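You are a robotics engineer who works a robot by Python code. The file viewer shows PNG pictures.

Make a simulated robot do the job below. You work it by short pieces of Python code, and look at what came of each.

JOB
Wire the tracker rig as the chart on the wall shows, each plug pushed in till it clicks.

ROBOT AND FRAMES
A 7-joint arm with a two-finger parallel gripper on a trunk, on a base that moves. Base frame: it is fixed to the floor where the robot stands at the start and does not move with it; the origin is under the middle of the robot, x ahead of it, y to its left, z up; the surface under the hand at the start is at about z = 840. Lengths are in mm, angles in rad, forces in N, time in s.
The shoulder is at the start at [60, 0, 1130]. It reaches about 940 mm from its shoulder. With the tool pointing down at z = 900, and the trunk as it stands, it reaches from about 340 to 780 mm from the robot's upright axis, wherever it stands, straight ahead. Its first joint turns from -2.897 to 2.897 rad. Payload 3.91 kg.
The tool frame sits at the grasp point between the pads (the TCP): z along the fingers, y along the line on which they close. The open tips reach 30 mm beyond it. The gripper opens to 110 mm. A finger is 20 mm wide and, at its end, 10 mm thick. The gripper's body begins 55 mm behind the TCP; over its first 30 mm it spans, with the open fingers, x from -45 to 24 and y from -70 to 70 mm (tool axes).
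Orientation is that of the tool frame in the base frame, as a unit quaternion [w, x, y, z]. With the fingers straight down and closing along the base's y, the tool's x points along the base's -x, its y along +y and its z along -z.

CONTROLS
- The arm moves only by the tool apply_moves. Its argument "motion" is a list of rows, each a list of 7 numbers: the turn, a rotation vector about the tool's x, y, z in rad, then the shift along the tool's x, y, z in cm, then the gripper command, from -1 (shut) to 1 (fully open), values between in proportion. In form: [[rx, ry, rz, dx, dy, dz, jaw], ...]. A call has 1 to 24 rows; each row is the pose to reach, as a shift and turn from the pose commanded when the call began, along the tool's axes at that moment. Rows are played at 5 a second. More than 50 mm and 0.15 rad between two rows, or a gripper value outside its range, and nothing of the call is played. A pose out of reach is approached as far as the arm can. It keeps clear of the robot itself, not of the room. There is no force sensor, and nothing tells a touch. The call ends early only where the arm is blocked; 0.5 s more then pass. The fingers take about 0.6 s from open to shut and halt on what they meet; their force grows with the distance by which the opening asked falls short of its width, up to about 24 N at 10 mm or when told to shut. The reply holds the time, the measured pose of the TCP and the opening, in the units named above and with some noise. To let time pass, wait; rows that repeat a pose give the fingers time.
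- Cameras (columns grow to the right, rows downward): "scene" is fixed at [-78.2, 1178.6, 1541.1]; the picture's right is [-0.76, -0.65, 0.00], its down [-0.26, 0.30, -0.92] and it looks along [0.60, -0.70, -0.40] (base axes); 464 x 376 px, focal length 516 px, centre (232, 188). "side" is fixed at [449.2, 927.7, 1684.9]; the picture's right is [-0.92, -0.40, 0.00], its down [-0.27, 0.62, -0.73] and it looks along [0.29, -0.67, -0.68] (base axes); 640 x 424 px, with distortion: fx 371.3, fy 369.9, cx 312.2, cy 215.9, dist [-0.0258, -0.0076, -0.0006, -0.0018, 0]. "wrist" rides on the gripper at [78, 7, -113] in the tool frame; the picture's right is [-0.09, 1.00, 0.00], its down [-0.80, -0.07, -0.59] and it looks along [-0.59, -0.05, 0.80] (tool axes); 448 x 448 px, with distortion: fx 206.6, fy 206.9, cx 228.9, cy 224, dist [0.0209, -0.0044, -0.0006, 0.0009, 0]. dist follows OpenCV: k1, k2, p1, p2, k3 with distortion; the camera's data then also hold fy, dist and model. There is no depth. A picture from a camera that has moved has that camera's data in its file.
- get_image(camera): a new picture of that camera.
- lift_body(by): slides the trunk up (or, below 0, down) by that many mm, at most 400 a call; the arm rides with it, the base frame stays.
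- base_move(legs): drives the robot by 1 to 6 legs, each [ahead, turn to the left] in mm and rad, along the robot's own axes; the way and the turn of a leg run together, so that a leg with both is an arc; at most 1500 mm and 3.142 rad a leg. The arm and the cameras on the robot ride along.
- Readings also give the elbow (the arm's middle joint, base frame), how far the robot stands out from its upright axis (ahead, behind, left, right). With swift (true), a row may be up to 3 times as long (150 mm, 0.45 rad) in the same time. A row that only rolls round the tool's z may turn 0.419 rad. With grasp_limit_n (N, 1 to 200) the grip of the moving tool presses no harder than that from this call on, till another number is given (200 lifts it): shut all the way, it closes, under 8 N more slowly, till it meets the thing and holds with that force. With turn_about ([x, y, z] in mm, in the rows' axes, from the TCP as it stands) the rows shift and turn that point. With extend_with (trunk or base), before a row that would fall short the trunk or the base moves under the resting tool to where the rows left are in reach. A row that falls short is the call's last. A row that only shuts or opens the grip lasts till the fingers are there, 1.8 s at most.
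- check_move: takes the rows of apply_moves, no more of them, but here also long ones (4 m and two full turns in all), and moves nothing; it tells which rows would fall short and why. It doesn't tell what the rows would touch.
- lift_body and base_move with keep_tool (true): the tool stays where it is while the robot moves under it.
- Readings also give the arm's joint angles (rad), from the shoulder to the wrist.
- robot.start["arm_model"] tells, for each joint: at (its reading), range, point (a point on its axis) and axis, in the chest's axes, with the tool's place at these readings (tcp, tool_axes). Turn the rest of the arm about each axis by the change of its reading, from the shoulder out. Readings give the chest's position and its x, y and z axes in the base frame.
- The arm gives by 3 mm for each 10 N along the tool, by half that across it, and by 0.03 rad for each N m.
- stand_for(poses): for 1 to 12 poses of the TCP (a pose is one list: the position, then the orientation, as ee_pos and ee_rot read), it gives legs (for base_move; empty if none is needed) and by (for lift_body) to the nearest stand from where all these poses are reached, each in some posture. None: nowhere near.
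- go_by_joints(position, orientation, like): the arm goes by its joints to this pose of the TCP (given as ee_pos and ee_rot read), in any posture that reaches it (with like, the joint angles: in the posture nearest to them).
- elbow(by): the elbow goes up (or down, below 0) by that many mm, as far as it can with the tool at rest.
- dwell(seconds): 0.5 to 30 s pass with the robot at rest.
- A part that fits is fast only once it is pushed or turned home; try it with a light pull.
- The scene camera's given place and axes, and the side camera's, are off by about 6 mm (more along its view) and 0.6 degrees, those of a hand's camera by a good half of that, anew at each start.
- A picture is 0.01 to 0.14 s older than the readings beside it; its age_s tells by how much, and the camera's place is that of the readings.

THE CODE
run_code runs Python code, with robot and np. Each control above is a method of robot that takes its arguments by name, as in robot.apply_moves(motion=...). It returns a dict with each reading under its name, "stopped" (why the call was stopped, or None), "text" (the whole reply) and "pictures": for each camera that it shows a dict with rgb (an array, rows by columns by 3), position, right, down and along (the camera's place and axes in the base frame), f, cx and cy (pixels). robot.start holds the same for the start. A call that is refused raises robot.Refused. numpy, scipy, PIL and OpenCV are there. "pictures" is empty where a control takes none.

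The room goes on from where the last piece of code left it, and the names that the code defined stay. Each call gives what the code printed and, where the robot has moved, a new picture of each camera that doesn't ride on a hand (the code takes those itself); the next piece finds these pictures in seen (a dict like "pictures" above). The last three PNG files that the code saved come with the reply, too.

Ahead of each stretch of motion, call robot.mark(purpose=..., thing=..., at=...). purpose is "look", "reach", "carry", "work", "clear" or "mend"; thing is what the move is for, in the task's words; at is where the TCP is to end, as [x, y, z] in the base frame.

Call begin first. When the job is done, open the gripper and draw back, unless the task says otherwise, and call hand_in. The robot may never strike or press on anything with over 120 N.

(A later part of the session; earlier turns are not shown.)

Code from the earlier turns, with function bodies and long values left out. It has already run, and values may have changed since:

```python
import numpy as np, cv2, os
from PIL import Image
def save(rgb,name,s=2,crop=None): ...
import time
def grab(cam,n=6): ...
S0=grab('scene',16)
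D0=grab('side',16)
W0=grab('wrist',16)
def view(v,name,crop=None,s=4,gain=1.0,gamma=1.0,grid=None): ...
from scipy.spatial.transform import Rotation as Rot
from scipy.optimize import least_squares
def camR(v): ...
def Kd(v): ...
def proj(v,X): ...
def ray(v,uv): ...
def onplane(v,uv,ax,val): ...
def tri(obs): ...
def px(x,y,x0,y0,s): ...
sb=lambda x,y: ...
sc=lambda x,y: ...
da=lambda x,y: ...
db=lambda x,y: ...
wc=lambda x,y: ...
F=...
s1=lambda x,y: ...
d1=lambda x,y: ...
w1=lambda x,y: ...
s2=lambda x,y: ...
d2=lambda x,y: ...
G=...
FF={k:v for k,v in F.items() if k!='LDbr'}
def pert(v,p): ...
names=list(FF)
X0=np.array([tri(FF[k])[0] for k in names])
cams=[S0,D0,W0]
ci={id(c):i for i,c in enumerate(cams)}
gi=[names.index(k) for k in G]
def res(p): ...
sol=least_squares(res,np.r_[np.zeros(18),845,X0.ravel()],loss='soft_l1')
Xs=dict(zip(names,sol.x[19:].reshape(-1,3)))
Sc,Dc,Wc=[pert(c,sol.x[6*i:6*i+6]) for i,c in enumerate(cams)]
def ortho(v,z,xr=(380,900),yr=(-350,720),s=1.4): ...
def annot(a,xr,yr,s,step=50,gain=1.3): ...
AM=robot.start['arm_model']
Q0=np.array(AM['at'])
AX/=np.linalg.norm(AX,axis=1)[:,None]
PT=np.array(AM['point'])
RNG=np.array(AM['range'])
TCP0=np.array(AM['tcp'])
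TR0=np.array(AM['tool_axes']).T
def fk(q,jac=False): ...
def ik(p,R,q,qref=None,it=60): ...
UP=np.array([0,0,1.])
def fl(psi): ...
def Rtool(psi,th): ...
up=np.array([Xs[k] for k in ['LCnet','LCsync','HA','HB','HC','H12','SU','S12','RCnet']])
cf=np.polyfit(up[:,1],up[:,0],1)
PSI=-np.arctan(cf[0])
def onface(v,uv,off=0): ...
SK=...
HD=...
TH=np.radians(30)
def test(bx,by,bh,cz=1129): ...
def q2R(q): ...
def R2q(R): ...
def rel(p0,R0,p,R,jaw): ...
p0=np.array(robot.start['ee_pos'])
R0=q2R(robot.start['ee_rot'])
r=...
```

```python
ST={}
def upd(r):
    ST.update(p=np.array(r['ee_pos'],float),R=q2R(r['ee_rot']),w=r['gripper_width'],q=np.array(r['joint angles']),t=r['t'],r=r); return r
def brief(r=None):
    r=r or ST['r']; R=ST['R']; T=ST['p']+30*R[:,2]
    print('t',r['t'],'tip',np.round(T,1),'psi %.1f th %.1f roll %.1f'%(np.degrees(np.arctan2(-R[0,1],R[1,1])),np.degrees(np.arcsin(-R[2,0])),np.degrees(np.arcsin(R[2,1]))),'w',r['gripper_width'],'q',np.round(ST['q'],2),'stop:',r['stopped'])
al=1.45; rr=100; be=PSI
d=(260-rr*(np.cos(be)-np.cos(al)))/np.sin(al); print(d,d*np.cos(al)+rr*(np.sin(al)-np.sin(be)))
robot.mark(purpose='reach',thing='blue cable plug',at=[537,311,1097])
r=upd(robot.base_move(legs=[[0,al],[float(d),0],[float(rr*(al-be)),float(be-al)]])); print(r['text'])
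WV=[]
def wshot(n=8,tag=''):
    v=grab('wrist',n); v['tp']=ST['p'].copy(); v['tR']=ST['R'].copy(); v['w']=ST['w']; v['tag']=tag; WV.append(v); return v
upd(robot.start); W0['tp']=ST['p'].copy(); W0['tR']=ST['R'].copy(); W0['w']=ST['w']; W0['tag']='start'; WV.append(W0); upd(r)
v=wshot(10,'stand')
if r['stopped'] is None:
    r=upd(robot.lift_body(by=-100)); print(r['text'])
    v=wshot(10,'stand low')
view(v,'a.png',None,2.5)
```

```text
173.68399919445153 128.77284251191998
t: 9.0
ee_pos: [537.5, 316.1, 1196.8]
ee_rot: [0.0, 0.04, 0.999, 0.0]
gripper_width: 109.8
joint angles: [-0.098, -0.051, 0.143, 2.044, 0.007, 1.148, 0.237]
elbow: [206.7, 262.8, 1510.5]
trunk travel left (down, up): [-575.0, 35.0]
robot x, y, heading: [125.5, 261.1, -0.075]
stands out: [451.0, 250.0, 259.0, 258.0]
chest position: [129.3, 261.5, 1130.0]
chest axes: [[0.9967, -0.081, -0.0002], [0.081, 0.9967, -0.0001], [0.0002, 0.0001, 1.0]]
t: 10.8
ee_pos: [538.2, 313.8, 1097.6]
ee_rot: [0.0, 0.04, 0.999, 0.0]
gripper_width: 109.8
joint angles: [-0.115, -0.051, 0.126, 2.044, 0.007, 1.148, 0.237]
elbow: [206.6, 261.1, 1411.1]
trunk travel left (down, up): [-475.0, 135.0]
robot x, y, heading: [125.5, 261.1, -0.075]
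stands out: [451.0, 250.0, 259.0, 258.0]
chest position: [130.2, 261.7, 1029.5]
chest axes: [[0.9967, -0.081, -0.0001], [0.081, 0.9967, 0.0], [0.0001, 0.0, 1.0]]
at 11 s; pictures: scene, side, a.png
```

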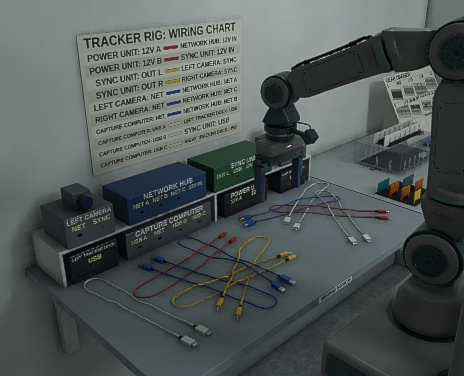

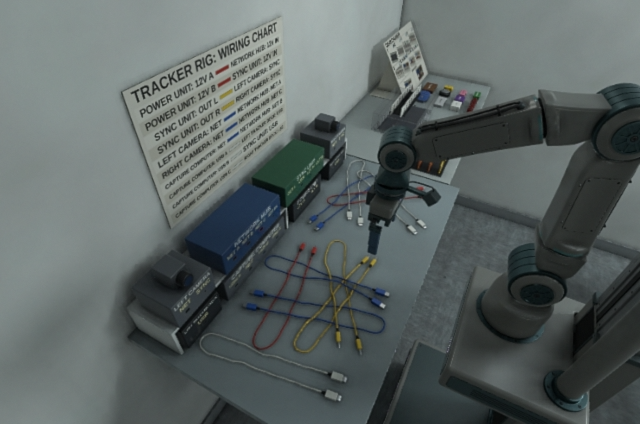

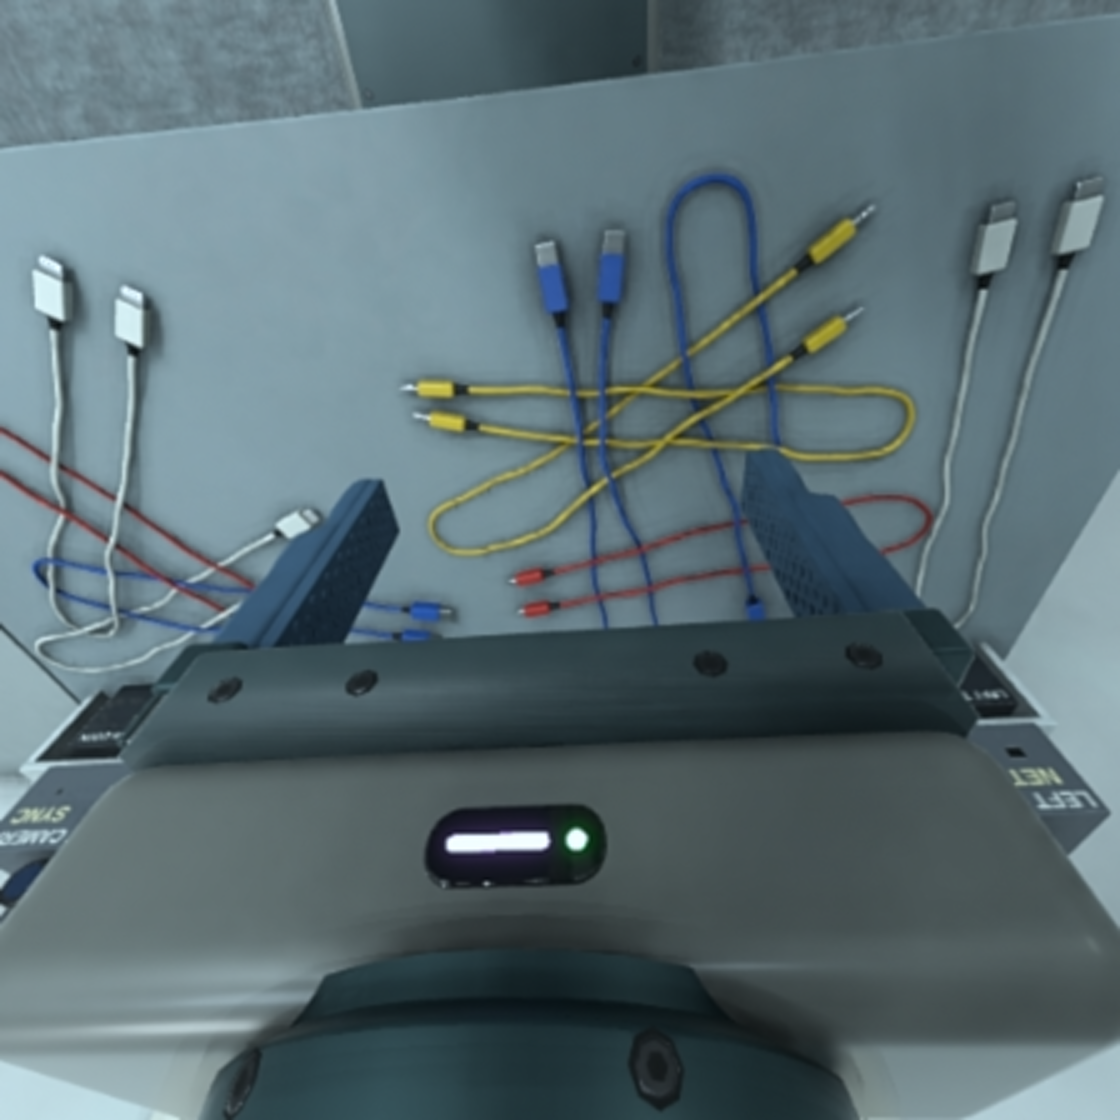

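```python
from scipy.ndimage import gaussian_filter1d
for v in WV: print(np.round(v['tR'].T@(v['position']-v['tp']),2), np.round(Rot.from_matrix(v['tR'].T@camR(v)).as_rotvec(),4))
def Rfull(psi,th,ro=0.0):
    return Rot.from_rotvec(fl(psi)[0]*ro).as_matrix()@Rtool(psi,th)
def coords(p,R,psi_near):
    psi=np.arctan2(-R[0,1],R[1,1]); psi+=2*np.pi*np.round((psi_near-psi)/(2*np.pi))
    ro=np.arcsin(R[2,1]); R2=Rot.from_rotvec(-fl(psi)[0]*ro).as_matrix()@R
    th=np.arctan2(R2[:,2]@fl(psi)[0],-R2[2,2]); return np.r_[p+30*R[:,2],psi,th,ro]
def pose(c):
    R=Rfull(*c[3:6]); return c[:3]-30*R[:,2],R
ST['psi']=PSI; ST['wcmd']=110.0
def cur(): return np.r_[coords(ST['p'],ST['R'],ST['psi']),ST['wcmd']]
def WP(T,psi,w,th=None,ro=0.0): return np.r_[T,psi,TH if th is None else th,ro,w]
def plan(wps,c0=None,vmax=46,amax=0.142,smooth=0.9,ease=(0.45,0.8),endease=(0.7,0.35)):
    K=np.array([cur() if c0 is None else c0]+list(wps)); dense=[K[0]]
    def step(a,b):
        pa,Ra=pose(a);pb,Rb=pose(b); return max(np.linalg.norm(pa-pb)/vmax,np.linalg.norm(Rot.from_matrix(Ra.T@Rb).as_rotvec())/amax,abs(a[6]-b[6])/36)
    for a,b in zip(K[:-1],K[1:]):
        L=sum(step(a+(b-a)*i/8,a+(b-a)*(i+1)/8) for i in range(8)); n=max(int(np.ceil(L*10)),1)
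        dense+=[a+(b-a)*(i+1)/n for i in range(n)]
    D=np.array(dense)
    if smooth and len(K)>2:
        m=min(len(D)-1,int(smooth*40)); E=np.vstack([2*D[0]-D[m:0:-1],D,2*D[-1]-D[-2:-m-2:-1]])
        D2=gaussian_filter1d(E,smooth*10,axis=0,mode='nearest')[m:m+len(D)]; D2[0]=D[0]; D2[-1]=D[-1]; D=D2
    s=np.r_[0,np.cumsum([step(a,b) for a,b in zip(D[:-1],D[1:])])]; L=s[-1]
    n=1
    while True:
        wts=np.ones(n)
        for i,e in enumerate(ease):
            if i<n: wts[i]=min(wts[i],e)
        for i,e in enumerate(endease[::-1]):
            if i<n: wts[-1-i]=min(wts[-1-i],e)
        if wts.sum()>=L: break
        n+=1
    u=np.cumsum(wts)/wts.sum()*L
    return [np.array([np.interp(x,s,D[:,j]) for j in range(7)]) for x in u]
def torows(cs,ref):
    return [rel(ref[0],ref[1],*pose(c),np.clip(c[6]/55-1,-1,1)) for c in cs]
def check(cs):
    k=max(1,int(np.ceil(len(cs)/23))); sub=cs[::-1][::k][::-1]
    r=robot.check_move(motion=torows(sub,(ST['p'],ST['R']))); return r['text']
def play(cs,ref=None,chk=True,**kw):
    if chk:
        t=check(cs)
        if 'every row is in reach' not in t: print('CHECK:',t); raise RuntimeError('not in reach')
    ref=ref or (ST['p'],ST['R']); n=int(np.ceil(len(cs)/24)); m=int(np.ceil(len(cs)/n))
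    for i in range(0,len(cs),m):
        part=cs[i:i+m]; r=upd(robot.apply_moves(motion=torows(part,ref),**kw)); ref=pose(part[-1])
        ST['psi']=part[-1][3]; ST['wcmd']=part[-1][6]; ST['cmd']=part[-1].copy()
        if r['stopped']: print('STOPPED',r['text']); break
    brief(r); e=cur()-ST['cmd']; print('  rows',len(cs),'err',np.round(e[:3],1),np.round(e[3:6],4)); return r
def tcp_of(c): return [float(round(a,1)) for a in pose(c)[0]]
def mark(purpose,thing,c): robot.mark(purpose=purpose,thing=thing,at=tcp_of(c))
w1_=WP([690,385,985],np.radians(0),60)
mark('reach','blue cable plug',WP([814,440,847],np.radians(8),36))
play(plan([w1_]))
v=wshot(12,'way1')
def viewr(v,name,crop=None,s=3,gain=1.0,gamma=1.0,grid=None,draw=None):
    # upright view of the wrist picture (turned by 180 deg); ticks give the raw pixel numbers
    a=v['f32'] if 'f32' in v else v['rgb'].astype(np.float32)
    x0,y0,x1,y1=[int(round(c)) for c in (crop if crop is not None else (0,0,448,448))]; x0=max(x0,0);y0=max(y0,0);x1=min(x1,448);y1=min(y1,448)
    a=cv2.resize(a[y0:y1,x0:x1],None,fx=s,fy=s,interpolation=cv2.INTER_CUBIC)[::-1,::-1]
    a=np.ascontiguousarray((np.clip(a*gain/255,0,1)**gamma*255).astype(np.uint8))
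    T=lambda uv:(np.array([x1,y1])-0.5-np.asarray(uv))*s-0.5
    if grid:
        for g in range((x0//grid+1)*grid,x1,grid):
            X=int(T([g,0])[0]); cv2.line(a,(X,0),(X,8),(255,255,0),1); cv2.putText(a,str(g),(X-12,20),0,0.4,(255,255,0),1)
        for g in range((y0//grid+1)*grid,y1,grid):
            Y=int(T([0,g])[1]); cv2.line(a,(0,Y),(8,Y),(255,255,0),1); cv2.putText(a,str(g),(10,Y+4),0,0.4,(255,255,0),1)
    for uv,col in (draw or []):
        q=T(uv)
        if q.ndim==1: cv2.circle(a,tuple((q*16).astype(int)),32,col,1,cv2.LINE_AA,4)
        else: cv2.polylines(a,[(q*16).astype(np.int32)],False,col,1,cv2.LINE_AA,4)
    if name: Image.fromarray(a).save(name)
    return a
viewr(v,'a.png',(0,60,448,270),3.3,1.1,0.9,20);
```

```text
[  78.26    6.46 -113.06] [-0.4796 -0.5247  1.6003]
[  78.51    4.54 -114.3 ] [-0.4806 -0.527   1.5999]
[  79.7     6.85 -113.9 ] [-0.482  -0.5262  1.5968]
t 12.5 tip [688.4 385.3 985.9] psi -0.1 th 29.8 roll 0.0 w 59.9 q [-0.31  0.22  0.11  2.08 -0.51  0.39  0.76] stop: None
  rows 6 err [-1.6  0.3  0.9] [-0.0019 -0.0036  0.0005]
at 13 s; pictures: scene, side, a.png
```

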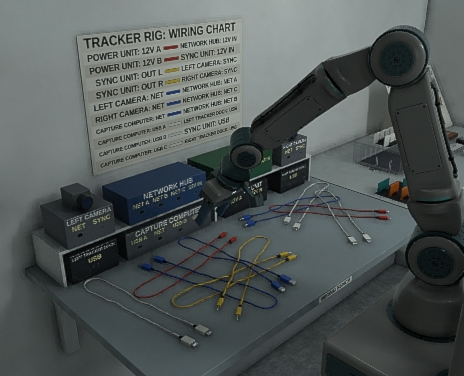

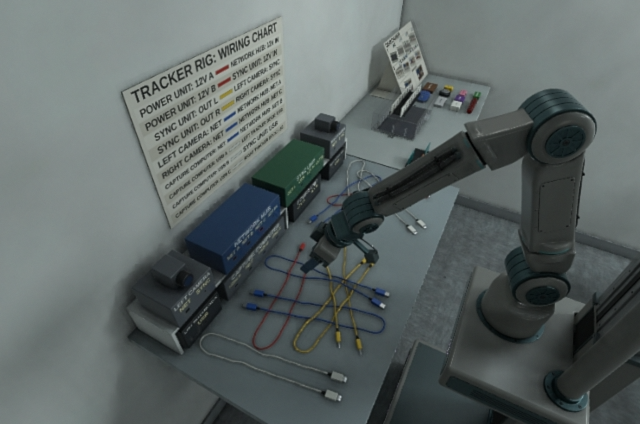

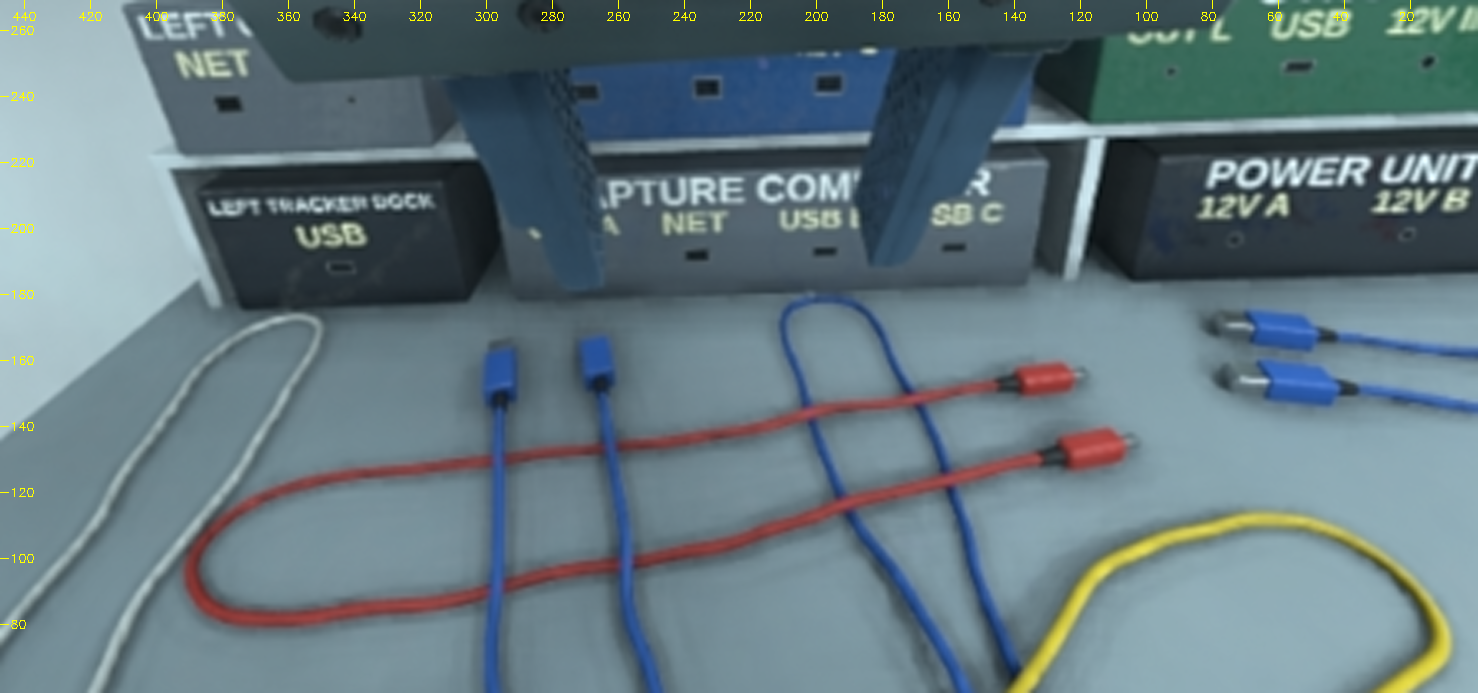

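```python
for v in WV: print(v['tag'],v['position'],v['right'],v['along'],v['tp'], np.round(v['tR'].T@(v['position']-v['tp']),2), np.round(Rot.from_matrix(v['tR'].T@camR(v)).as_rotvec(),4))
print(ST['cmd'], pose(ST['cmd'])[0]); print(ST['r']['text']); print(ST['r'].keys(), ST['r']['pictures'].keys())
for i in range(3):
    g=robot.get_image(camera='wrist'); v=g['pictures']['wrist']; print(v['position'],v['along'],v['age_s']); time.sleep(0.3)
Rb=np.array(ST['r']['chest axes']).T; p,R=fk(ST['q']); print(Rb@p+ST['r']['chest position'])
```

```text
start [ 324.7   92.7 1310. ] [8.88e-02 9.96e-01 6.00e-04] [ 0.5917 -0.0524 -0.8045] [ 403.2   86.4 1197.1] [  78.26    6.46 -113.06] [-0.4796 -0.5247  1.6003]
stand [ 459.6  326.9 1311.1] [ 1.704e-01  9.854e-01 -3.000e-04] [ 0.5854 -0.1015 -0.8044] [ 537.5  316.1 1196.8] [  78.51    4.54 -114.3 ] [-0.4806 -0.527   1.5999]
stand low [ 459.3  327.  1211.5] [1.672e-01 9.859e-01 2.000e-04] [ 0.5862 -0.0993 -0.804 ] [ 538.2  313.8 1097.6] [  79.7     6.85 -113.9 ] [-0.482  -0.5262  1.5968]
way1 [ 549.6  392.2 1069.6] [0.0782 0.996  0.0423] [ 0.9139 -0.0546 -0.4025] [ 673.5  385.3 1011.9] [  78.86    6.69 -111.64] [-0.4816 -0.528   1.5952]
[6.90000000e+02 3.85000000e+02 9.85000000e+02 0.00000000e+00
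 5.23598776e-01 0.00000000e+00 6.00000000e+01] [ 675.          385.         1010.98076211]
t: 12.5
ee_pos: [673.5, 385.3, 1011.9]
ee_rot: [0.257, 0.001, 0.966, 0.0]
gripper_width: 59.9
joint angles: [-0.311, 0.218, 0.106, 2.084, -0.508, 0.387, 0.759]
elbow: [301.1, 287.4, 1392.2]
joints allow a turn about the tool's z of: [3.665, -4.363]
trunk travel left (down, up): [-475.0, 135.0]
robot x, y, heading: [125.5, 261.1, -0.075]
stands out: [560.0, 250.0, 259.0, 258.0]
chest position: [130.0, 261.8, 1029.5]
chest axes: [[0.9967, -0.081, 0.0001], [0.081, 0.9967, -0.0001], [-0.0001, 0.0001, 1.0]]
dict_keys(['stopped', 'text', 't', 'ee_pos', 'ee_rot', 'gripper_width', 'joint angles', 'elbow', "joints allow a turn about the tool's z of", 'trunk travel left (down, up)', 'robot x, y, heading', 'stands out', 'chest position', 'chest axes', 'pictures']) dict_keys([])
[ 549.6  392.2 1069.6] [ 0.9139 -0.0546 -0.4025] 0.043
[ 549.6  392.2 1069.6] [ 0.9139 -0.0546 -0.4025] 0.043
[ 549.6  392.2 1069.6] [ 0.9139 -0.0546 -0.4025] 0.043
[ 675.40978318  385.66301675 1009.49738343]
at 13 s; pictures: none, as the robot has not moved
```

```python
def mosaic(ims,name,cols=3):
    h=max(i.shape[0] for i in ims); w=max(i.shape[1] for i in ims); rows=int(np.ceil(len(ims)/cols))
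    M=np.zeros((rows*(h+4),cols*(w+4),3),np.uint8)
    for k,i in enumerate(ims): r,c=divmod(k,cols); M[r*(h+4):r*(h+4)+i.shape[0],c*(w+4):c*(w+4)+i.shape[1]]=i
    Image.fromarray(M).save(name)
def around(v,X,h=24,s=9,hw=None,**k):
    u=np.round(proj(v,X)); hw=hw or h; return viewr(v,None,(u[0]-hw,u[1]-h,u[0]+hw,u[1]+h),s,**k)
a,b=WV[2],WV[3]
mosaic([around(a,(Xs['B2a']+Xs['B2b'])/2,28,8),around(a,Xs['Y1b'],28,8),around(a,Xs['W1a'],28,8),around(b,(Xs['B3a']+Xs['B3b'])/2,28,8),around(b,(Xs['R1a']+Xs['R1b'])/2,28,8),around(a,Xs['W3a'],28,8)],'a.png')
```

```text
at 13 s; pictures: a.png
```

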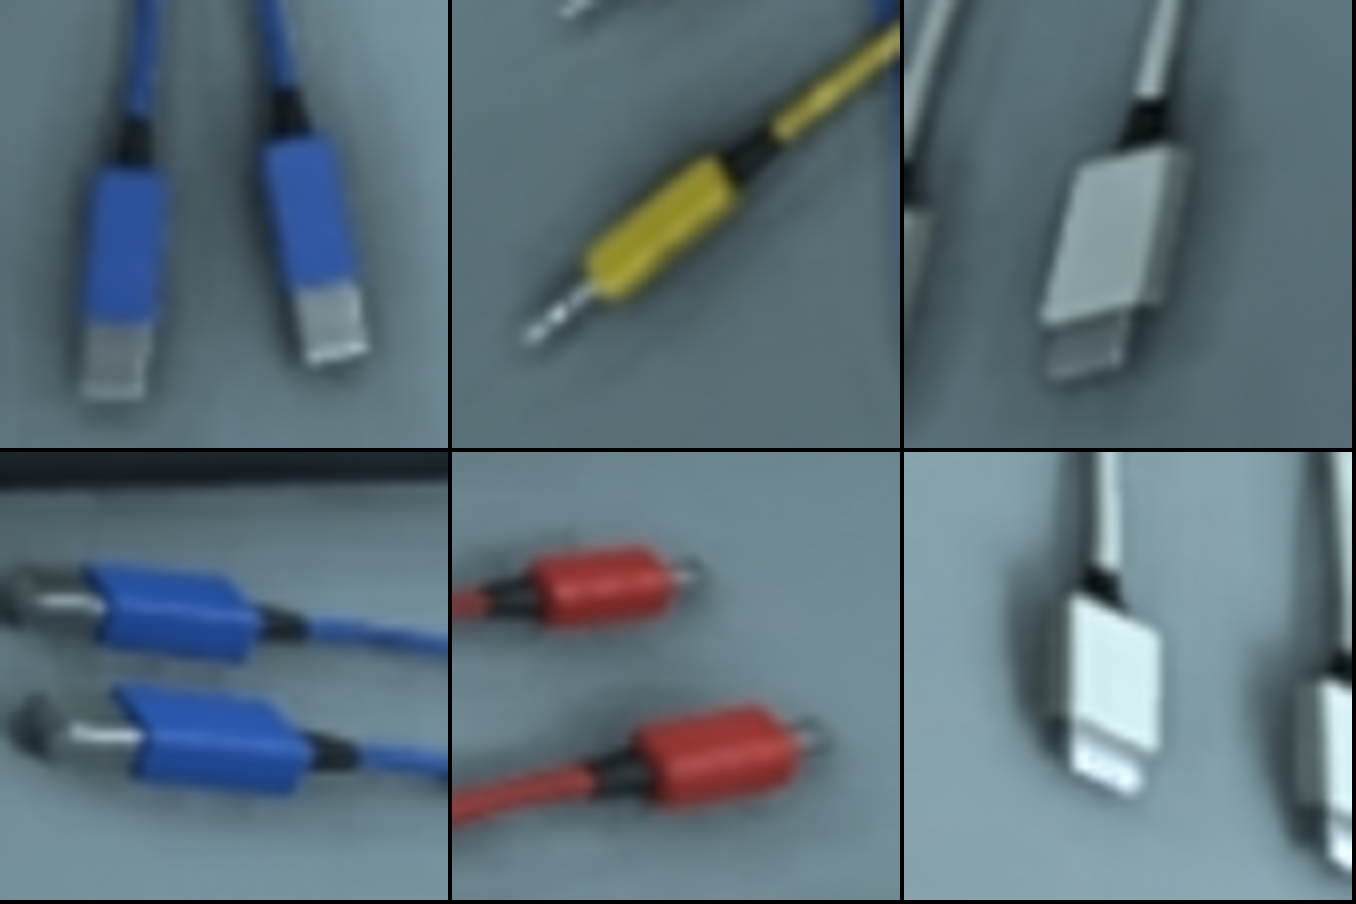

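```python
def rect(w,h,c=0):
    a,b=w/2,h/2
    if c<=0: return np.array([[a,b],[-a,b],[-a,-b],[a,-b]])
    return np.array([[a,b-c],[a-c,b],[-a+c,b],[-a,b-c],[-a,-b+c],[-a+c,-b],[a-c,-b],[a,-b+c]])
def ngon(d,n=8,ph=None):
    an=(np.arange(n)+0.5)*2*np.pi/n+(ph or 0); return d/2/np.cos(np.pi/n)*np.c_[np.cos(an),np.sin(an)]
def prism(x0,x1,P0,k=1.0):
    # convex solid along x; returns planes n.x<=d and its edges
    A=np.c_[np.full(len(P0),x0),P0]; B=np.c_[np.full(len(P0),x1),P0*k]; N=[[-1,0,0],[1,0,0]]; Dd=[-x0,x1]; cen=(A.mean(0)+B.mean(0))/2
    for i in range(len(P0)):
        n=np.cross(A[(i+1)%len(A)]-A[i],B[i]-A[i]); n/=np.linalg.norm(n)
        if n@(A[i]-cen)<0: n=-n
        N.append(n); Dd.append(n@A[i])
    return dict(N=np.array(N,float),D=np.array(Dd,float),A=A,B=B)
def place(s,R,t):
    N=s['N']@R.T; return dict(s,N=N,D=s['D']+N@t,A=s['A']@R.T+t,B=s['B']@R.T+t)
DIM=dict(B=dict(L=26,W=14,H=12,tl=13,tw=11.7,th=8,bl=10,bd=7,c=0.8),W=dict(L=26,W=16,H=9,tl=11,tw=12,th=4.5,bl=10,bd=7,c=0.8),
         Y=dict(L=26,W=11,H=11,tl=14,tw=3.5,th=3.5,bl=10,bd=7),R=dict(L=26,W=12,H=12,tl=10,tw=5.5,th=5.5,bl=10,bd=7))
def plugmodel(kind,d=None,cable=6):
    d=d or DIM[kind]; L=d['L']/2
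    if kind in 'BW': S=[prism(-L,L,rect(d['W'],d['H'],d['c'])),prism(L,L+d['tl'],rect(d['tw'],d['th'],0.6))]
    else: S=[prism(-L,L,ngon(d['W'])),prism(L,L+d['tl'],ngon(d['tw']))]
    S.append(dict(prism(-L-d['bl'],-L,ngon(d['bd']*0.72),1/0.72),one=True))
    if cable: S.append(dict(prism(-L-d['bl']-cable,-L-d['bl'],ngon(4.0)),one=True))
    return S
def Rplug(psi,pitch=0,roll=0): return Rot.from_euler('ZYX',[psi,-pitch,roll]).as_matrix()
class ROI:
    def __init__(s,v,pts,m=4,ss=3,blur=0.85):
        uv=proj(v,np.asarray(pts)); H,W=v['rgb'].shape[:2]
        s.x0,s.y0=np.maximum(np.floor(uv.min(0)-m-2),0).astype(int); s.x1,s.y1=np.minimum(np.ceil(uv.max(0)+m+3),[W,H]).astype(int)
        s.v=v; s.ss=ss; s.blur=blur; s.h,s.w=s.y1-s.y0,s.x1-s.x0
        rg=np.random.default_rng(0); gy,gx=np.mgrid[:s.h*ss,:s.w*ss].astype(float)
        u=s.x0-0.5+(gx+rg.random(gx.shape))/ss; w=s.y0-0.5+(gy+rg.random(gx.shape))/ss
        s.rays=ray(v,np.c_[u.ravel(),w.ravel()]).astype(np.float32); s.o=v['position']
        s.pix=((gy//ss)*s.w+gx//ss).astype(int).ravel()
        s.img=(v['f32'] if 'f32' in v else v['rgb'].astype(np.float32))[s.y0:s.y1,s.x0:s.x1].reshape(-1,3)
        mk=np.zeros((s.h,s.w),np.uint8); cv2.fillConvexPoly(mk,cv2.convexHull(np.round(uv-[s.x0,s.y0]).astype(np.int32)),1)
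        s.mask=cv2.dilate(mk,cv2.getStructuringElement(cv2.MORPH_ELLIPSE,(2*m+1,2*m+1))).ravel()>0
        yy,xx=np.mgrid[:s.h,:s.w]; s.xx=(xx.ravel()-s.w/2)/s.w; s.yy=(yy.ravel()-s.h/2)/s.h
    def cast(s,solids,base=None):
        lab,dep,k=(np.zeros(len(s.rays),int),np.full(len(s.rays),1e9,np.float32),1) if base is None else (base[0].copy(),base[1].copy(),base[2])
        for S in solids:
            den=S['N'].astype(np.float32)@s.rays.T; num=(S['D']-S['N']@s.o).astype(np.float32)[:,None]
            with np.errstate(all='ignore'): t=num/den
            tin=np.where(den<0,t,-1e9); tout=np.where(den>0,t,1e9).min(0); ti=tin.max(0)
            hit=np.nonzero((ti<tout)&(ti<dep)&(ti>0))[0]; dep[hit]=ti[hit]
            lab[hit]=k+(0 if S.get('one') else tin[:,hit].argmax(0)); k+=1 if S.get('one') else len(S['N'])
        return lab,dep,k
    def resid(s,solids,base=None,ao=True,full=False):
        lab,dep,k=s.cast(solids,base)
        C=np.bincount(s.pix*k+lab,minlength=s.h*s.w*k).reshape(s.h,s.w,k).astype(np.float32)/s.ss**2
        keep=C.sum((0,1))>0.05; keep[0]=True; C=np.ascontiguousarray(C[...,keep]); n=C.shape[2]
        C=cv2.GaussianBlur(C,(0,0),s.blur).reshape(-1,n); bg=C[:,0]; ex=[bg*s.xx,bg*s.yy]
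        if ao: sh=cv2.GaussianBlur(1-bg.reshape(s.h,s.w),(0,0),3.0).ravel(); ex+=[bg*sh,bg*sh*s.yy,bg*sh*s.xx]
        A=np.c_[C,np.array(ex).T]; Am=A[s.mask].astype(float); y=s.img[s.mask]
        c=np.linalg.solve(Am.T@Am+0.02*np.eye(A.shape[1]),Am.T@y)
        if full: return (A@c).reshape(s.h,s.w,3)
        return (y-Am@c).ravel()
def gn(fun,p,steps,prior=None,it=8,sig=12.0):
    p=np.array(p,float); p0=p.copy(); st=np.array(steps,float); pr=np.zeros(len(p)) if prior is None else 1/np.array(prior,float)**2
    def cost(r,p): return np.sum(2*sig**2*(np.sqrt(1+(r/sig)**2)-1))/900+np.sum(pr*(p-p0)**2)
    r=fun(p); c=cost(r,p)
    for k in range(it):
        J=np.array([(fun(p+e)-fun(p-e))/(2*st[i]) for i,e in enumerate(np.diag(st))]).T; w=1/np.sqrt(1+(r/sig)**2)/900
        H=J.T@(J*w[:,None])+np.diag(pr+1e-9); d=-np.linalg.solve(H,J.T@(w*r)+pr*(p-p0)); best=None
        for a in (1,2,0.4):
            r2=fun(p+a*d); c2=cost(r2,p+a*d)
            if c2<c and (best is None or c2<best[0]): best=(c2,a,r2)
        if best is None: break
        c,a,r=best; p=p+a*d
        if np.max(np.abs(a*d)/st)<0.08: break
    return p,np.sqrt(np.mean(r**2)),np.sqrt(np.diag(np.linalg.inv(H)))
def verts(S): return np.vstack([np.vstack([s['A'],s['B']]) for s in S])
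def wires(v,S,col=(255,60,0)):
    out=[]
    for s in S:
        if s.get('one'): continue
        a,b=proj(v,s['A']),proj(v,s['B']); out+=[(np.vstack([a,a[:1]]),col),(np.vstack([b,b[:1]]),col)]
        fr=(s['D']-s['N']@v['position'])[2:]<0
        out+=[(np.array([a[i],b[i]]),col) for i in range(len(a)) if fr[i]!=fr[i-1]]
    return out
def plugat(kind,c,psi,pitch=0,roll=0,d=None,cable=6): R=Rplug(psi,pitch,roll); return [place(s,R,np.asarray(c,float)) for s in plugmodel(kind,d,cable)]
def fitplug(v,kind,c,psi,it=2):
    p=np.r_[c[:2],psi]; z=c[2]
    for i in range(it):
        sc_=np.linalg.norm(c-v['position'])/v['f']
        ro=ROI(v,verts(plugat(kind,[p[0],p[1],z],p[2],cable=0)),m=6 if i==0 else 3,blur=1.6 if i==0 and it>1 else 0.85)
        p,e,sd=gn(lambda p:ro.resid(plugat(kind,[p[0],p[1],z],p[2])),p,[0.5*sc_,0.5*sc_,0.03*sc_])
    return np.r_[p[:2],z],p[2],e
v=WV[3]; t0=time.time()
c0=onplane(v,[266.5,159],2,846); print(c0)
c,ps,e=fitplug(v,'B',c0,np.radians(8)); print(c,np.degrees(ps),e,time.time()-t0)
play(plan([WP(c+[-12,-1.5,42],ps,32)]))
v=wshot(14,'hover B1a')
viewr(v,'a.png',(100,110,360,260),5.5,1.15,0.9,10);
```

```text
[813.30745521 440.75441534 846.        ]
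[813.30680868 441.02910758 846.        ] 11.526834190151163 4.10193646043536 0.2743253707885742
t 14.5 tip [802.6 440.2 887. ] psi 11.6 th 30.0 roll -0.1 w 31.7 q [-0.27  0.63  0.17  1.75 -0.55  0.28  0.59] stop: None
  rows 6 err [ 1.3  0.6 -1. ] [ 0.0014  0.0007 -0.0025]
at 15 s; pictures: scene, side, a.png
```

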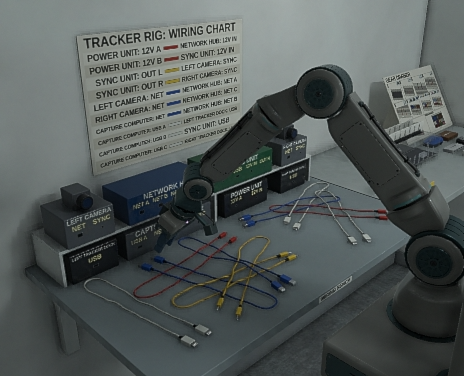

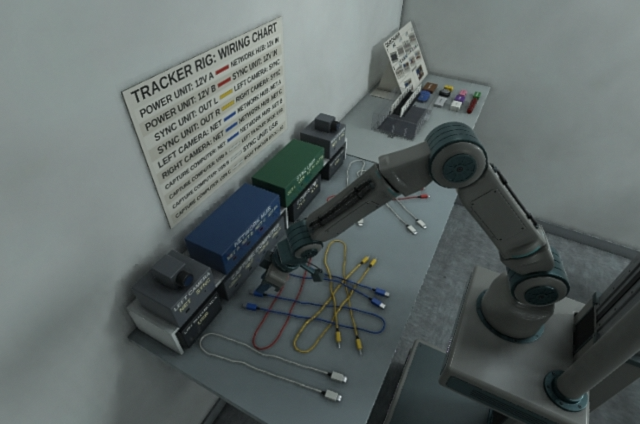

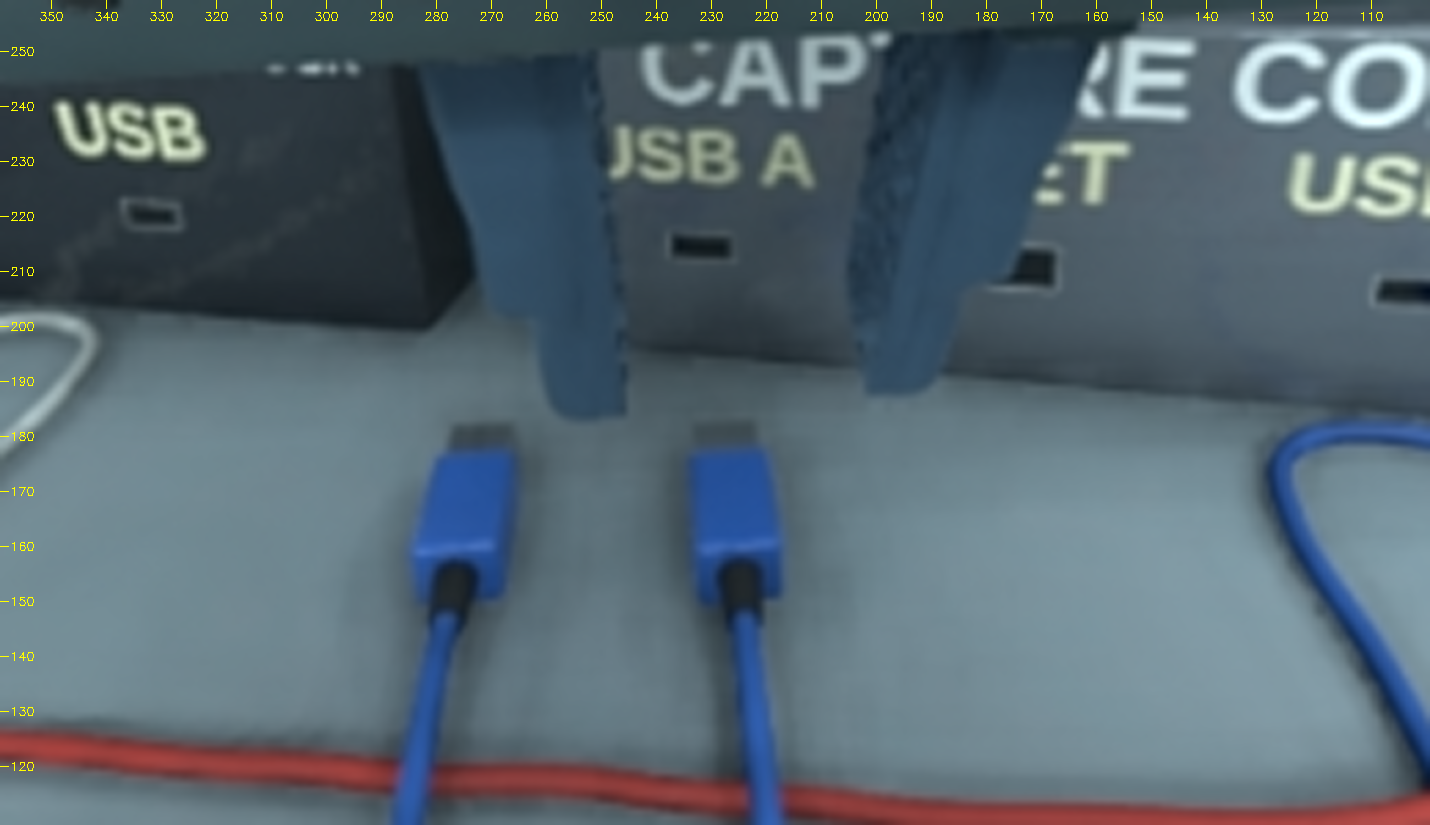

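```python
RC0=Rot.from_rotvec(np.mean([Rot.from_matrix(v['tR'].T@camR(v)).as_rotvec() for v in WV],0)).as_matrix()
PC0=np.mean([v['tR'].T@(v['position']-v['tp']) for v in WV],0); print(PC0,RC0.T)
def toolcam(v,Rc=None,pc=None):
    Rc=RC0 if Rc is None else Rc; o=dict(v); o['position']=PC0 if pc is None else pc; o['right'],o['down'],o['along']=Rc.T; return o
ims=[]
for v in [WV[2],WV[3],WV[4]]:
    tc=toolcam(v)
    for sg in (1,-1):
        y=sg*v['w']/2; pts=np.array([[10,y,0],[10,y,30],[-10,y,30],[-10,y,0]]); u=np.round(proj(tc,[0,y+sg*3,28]))
        ims.append(viewr(v,None,(u[0]-18,u[1]-20,u[0]+18,u[1]+20),12,1.5,1.0,5,draw=[(p,(255,60,0)) for p in proj(tc,pts)]))
        print(v['tag'],sg,u,np.round(proj(tc,pts[1:3]),1).tolist())
mosaic(ims[0::2]+ims[1::2],'a.png')
```

```text
[  78.74039245    6.12004132 -113.09347358] [[-8.86992576e-02  9.96058428e-01  2.21939741e-04]
 [-8.01304668e-01 -7.12240312e-02 -5.94001656e-01]
 [-5.91644548e-01 -5.28653472e-02  8.04463787e-01]]
stand low 1 [306. 192.] [[303.0, 178.7], [299.9, 202.1]]
stand low -1 [157. 203.] [[157.7, 190.6], [164.9, 212.4]]
way1 1 [273. 194.] [[268.9, 181.6], [268.3, 204.6]]
way1 -1 [188. 201.] [[189.8, 188.1], [194.7, 210.2]]
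hover B1a 1 [254. 196.] [[250.0, 183.1], [250.7, 205.9]]
hover B1a -1 [206. 200.] [[208.1, 186.6], [211.8, 208.9]]
at 15 s; pictures: a.png
```

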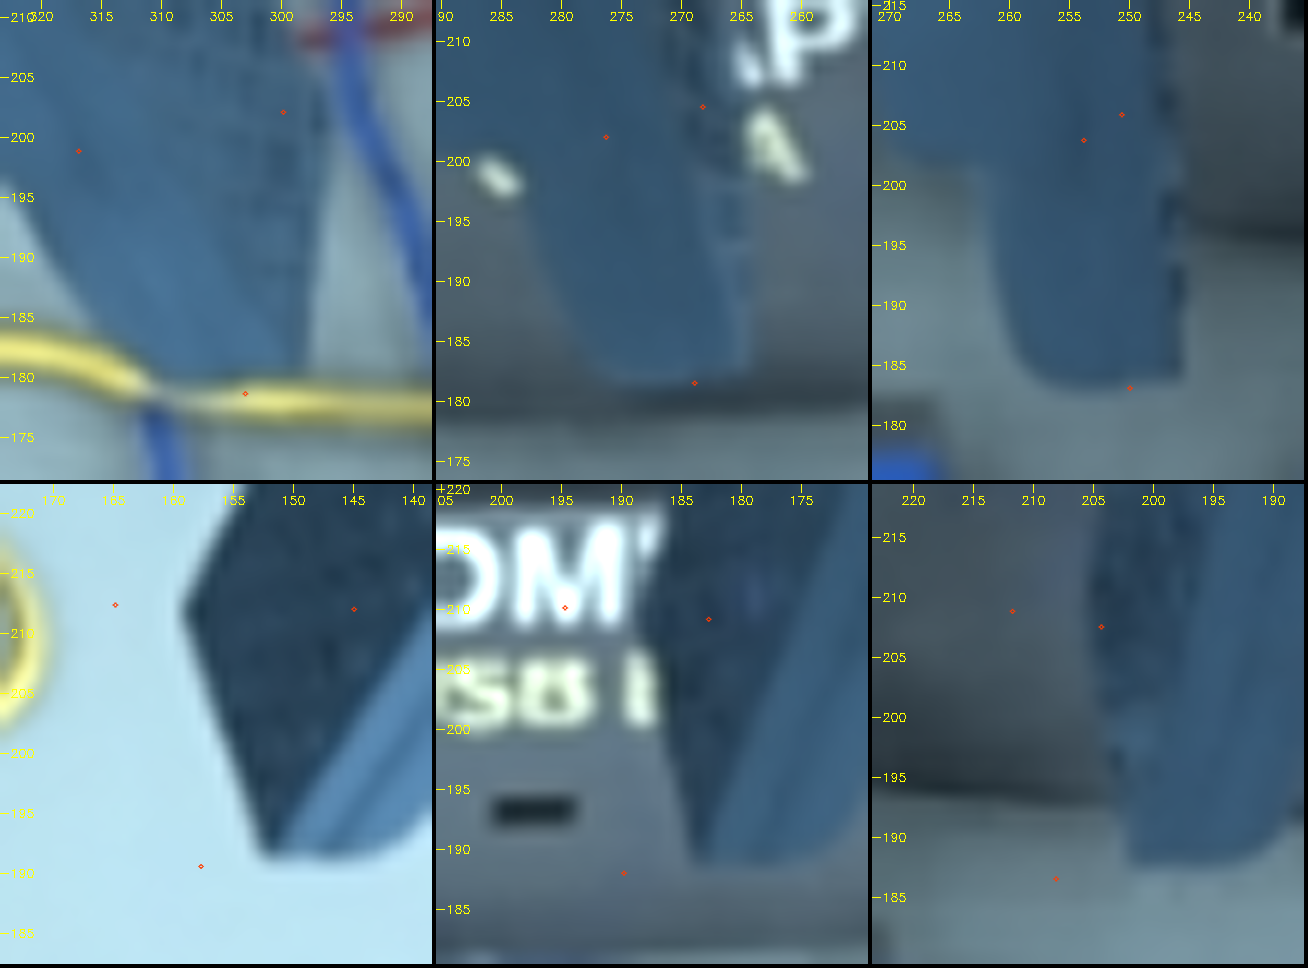

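```python
FING=[(109.9,1,1,297.7,179.6),(109.9,1,-1,296.0,201.0),(109.9,-1,1,152.5,191.3),(109.9,-1,-1,159.3,211.8),(60,1,1,264.3,182.4),(60,-1,1,184.2,188.9),(60,-1,-1,188.7,209.6),(31.9,1,1,245.5,183.9),(31.9,-1,1,202.2,187.6),(31.9,-1,-1,205.6,208.7)]
KIND=dict(LCnet='B',LCsync='Y',HA='B',HB='B',HC='B',H12='R',CA='W',CN='B',CB='W',CC='W',SU='W',S12='R',RCnet='B',LD='W',SL='Y',SR='Y',RCsync='Y',PA='R',PB='R',RD='W')
UPPER=[k for k in SK if SK[k][2]>900]; LOWER=[k for k in SK if SK[k][2]<900]
HOLE=dict(B=(12.5,8.8),W=(12.8,5.3),R=(6.3,6.3),Y=(4.3,4.3))
HE=dict(R=RC0.copy(),p=PC0+[0,3.4,0])
def fused(v):
    Rc=camR(v); R1=Rc@RC0.T; R=v['tR']@Rot.from_rotvec(0.5*Rot.from_matrix(v['tR'].T@R1).as_rotvec()).as_matrix()
    return 0.5*(v['tp']+v['position']-R@PC0),R
def cal(v,p=None,R=None):
    if p is None: p,R=v.get('fit') or fused(v)
    o=dict(v); o['position']=p+R@HE['p']; o['right'],o['down'],o['along']=(R@HE['R']).T; o['P']=p; o['Rt']=R; return o
def sockmodel(kind,c,hole=None,rim=0.9):
    w,h=hole or HOLE[kind]; R=Rplug(PSI); sh=(lambda a,b:rect(a,b)) if kind in 'BW' else (lambda a,b:ngon(a,12))
    return [dict(place(prism(-0.06,0,sh(w,h)),R,c),one=True),dict(place(prism(-0.03,0,sh(w+2*rim,h+2*rim)),R,c),one=True)]
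def fitsock(v,k,c=None,it=2,size=False):
    c=SK[k] if c is None else c; kind=KIND[k]; f,l=fl(PSI); sc_=np.linalg.norm(c-v['position'])/v['f']
    for i in range(it):
        ro=ROI(v,verts(sockmodel(kind,c)),m=(4 if i==0 and it>1 else 2),ss=6,blur=1.5 if i==0 and it>1 else 0.8)
        p,e,sd=gn(lambda p:ro.resid(sockmodel(kind,c+l*p[0]+UP*p[1]),ao=False),[0,0],[0.3*sc_]*2); c=c+l*p[0]+UP*p[1]
    if size:
        p,e,sd=gn(lambda p:ro.resid(sockmodel(kind,c+l*p[0]+UP*p[1],p[2:4],p[4]),ao=False),[0,0,*HOLE[kind],0.9],[0.3*sc_]*5,[5,5,2,2,0.3]); print(k,np.round(p,2),round(e,1))
    return c,e,sd
def fingers(w):
    out=[]
    for sg in (1,-1):
        for z0,z1,t in ((8,30,11),(-55,8,22)):
            s=prism(-10,10,rect(t,z1-z0)); out.append(place(s,np.eye(3),np.array([0,sg*(w/2+t/2),(z0+z1)/2])))
    return out
def visible(v,pts,m=2):
    uv=proj(v,pts)
    if np.any((np.asarray(pts)-v['position'])@v['along']<20) or uv.min()<m+3 or uv.max()>444-m: return False
    if 'Rt' not in v: return True
    mk=np.zeros((448,448),np.uint8); cv2.fillPoly(mk,[np.array([[50,304],[60,272],[76,259],[374,242],[390,260],[390,290],[447,372],[447,447],[0,447],[0,370]],np.int32)],1)
    for s in fingers(v['w']): cv2.fillConvexPoly(mk,cv2.convexHull(np.round(proj(v,verts([place(s,v['Rt'],v['P'])]))).astype(np.int32)),1)
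    mk=cv2.dilate(mk,np.ones((2*m+1,2*m+1),np.uint8)); u=np.round(uv).astype(int)
    return not mk[u[:,1],u[:,0]].any()
PL={k:dict(c=np.r_[Xs[k][:2],840+DIM[k[0]]['H']/2],psi=np.radians(HD[k])) for k in HD}
def observe(v,socks=True,plugs=True,maxd=900,verbose=True):
    vc=cal(v); obs={}; log=[]
    if socks:
        for k in SK:
            if k in DONE or np.linalg.norm(SK[k]-vc['position'])>maxd or not visible(vc,verts(sockmodel(KIND[k],SK[k]))): continue
            c,e,sd=fitsock(vc,k); d=np.linalg.norm(proj(vc,c)-proj(vc,SK[k])); s_=np.linalg.norm(c-vc['position'])/206
            log.append('%s %.1f/%.1f'%(k,d,sd.max()/s_))
            if d<3.5 and sd.max()/s_<1.0: obs[k]=(proj(vc,c),0.15+0.3*sd.max()/s_)
    if plugs:
        for k in PL:
            P_=PL[k]
            if np.linalg.norm(P_['c']-vc['position'])>maxd or not visible(vc,verts(plugat(k[0],P_['c'],P_['psi'],cable=0))): continue
            c,ps,e=fitplug(vc,k[0],P_['c'],P_['psi']); d=np.linalg.norm(proj(vc,c)-proj(vc,P_['c']))
            log.append('%s %.1f/%.0f/%.0f'%(k,d,np.degrees(ps),e))
            if d<5: obs[k]=(proj(vc,c),0.35); v.setdefault('psis',{})[k]=ps
    v['obs']=obs
    if verbose: print(v['tag'],'|',', '.join(log))
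DONE=set(); t0=time.time()
for v in WV: observe(v)
print(time.time()-t0)
vc=cal(WV[4])
for k in ['CA','LD','CB']: fitsock(vc,k,size=True)
vc=cal(WV[3])
for k in ['CN','HB','S12','PA','SL']: fitsock(vc,k,size=True)
```

```text
start | LCnet 0.4/0.4, LCsync 2.0/5.2, B2a 2.4/185/6, B2b 3.0/166/5, R1b 2.4/-84/6, Y1a 3.7/120/6, Y1b 3.5/122/7, Y2a 2.3/-112/8, Y2b 2.0/-101/10, W2a 2.3/115/8, W2b 2.3/109/7, W3a 2.4/143/8, W3b 2.5/142/11, R2a 2.7/-143/6, R2b 3.0/-151/7
stand | CA 2.5/0.7, CN 2.2/0.4, CB 2.2/0.7, CC 0.6/0.8, PA 1.6/0.6, W1a 3.5/183/6, W1b 3.9/184/6, B1a 2.1/8/4, B2a 3.3/183/5, B2b 3.4/167/3, R1a 3.3/-91/6, R1b 3.0/-85/5, Y1a 2.9/120/6, Y1b 3.2/122/6, Y2a 2.9/-113/9, Y2b 3.3/-103/7, B3a 2.7/70/8, B3b 2.4/74/7, W3a 3.4/142/13, W3b 4.6/142/14
stand low | RCsync 3.7/1.3, W1a 2.9/184/8, W1b 4.2/184/8, B2a 3.0/184/6, B2b 3.1/168/4, R1a 2.9/-88/6, R1b 3.0/-85/7, Y1a 2.7/120/6, Y1b 3.0/122/6, Y2a 2.7/-111/9, Y2b 3.1/-102/9, B3b 2.9/72/5, W3a 4.9/143/15, W3b 5.3/141/15
way1 | LCsync 2.5/1.6, HB 3.0/0.2, HC 3.2/0.2, CN 2.9/0.2, CB 3.2/0.2, CC 3.5/0.3, SU 3.9/0.2, S12 1.9/0.5, LD 1.8/0.7, SL 2.3/2.2, PA 0.7/2.1, PB 3.0/0.5, B1a 3.1/11/4, B1b 2.4/9/5, R1a 4.8/-86/7, R1b 5.5/-84/8, B3a 6.1/70/8, B3b 1.1/72/16
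hover B1a | CA 4.2/0.3, CB 6.4/0.1, LD 3.9/0.3, B1a 4.5/11/6
30.740013599395752
Traceback (most recent call last):
  File "code15", line 22, in fitsock
    p,e,sd=gn(lambda p:ro.resid(sockmodel(kind,c+l*p[0]+UP*p[1],p[2:4],p[4]),ao=False),[0,0,*HOLE[kind],0.9],[0.3*sc_]*5,[5,5,2,2,0.3]); print(k,np.round(p,2),round(e,1))
           ~~^^^^^^^^^^^^^^^^^^^^^^^^^^^^^^^^^^^^^^^^^^^^^^^^^^^^^^^^^^^^^^^^^^^^^^^^^^^^^^^^^^^^^^^^^^^^^^^^^^^^^^^^^^^^^^^^^^^^^^^^^^
  File "code13", line 63, in gn
    r=fun(p); c=cost(r,p)
  File "code15", line 22, in <lambda>
    p,e,sd=gn(lambda p:ro.resid(sockmodel(kind,c+l*p[0]+UP*p[1],p[2:4],p[4]),ao=False),[0,0,*HOLE[kind],0.9],[0.3*sc_]*5,[5,5,2,2,0.3]); print(k,np.round(p,2),round(e,1))
                                ~~~~~~~~~^^^^^^^^^^^^^^^^^^^^^^^^^^^^^^^^^^^
  File "code15", line 14, in sockmodel
    w,h=hole or HOLE[kind]; R=Rplug(PSI); sh=(lambda a,b:rect(a,b)) if kind in 'BW' else (lambda a,b:ngon(a,12))
        ^^^^^^^^^^^^^^^^^^
ValueError: The truth value of an array with more than one element is ambiguous. Use a.any() or a.all()
at 15 s; pictures: none, as the robot has not moved
```

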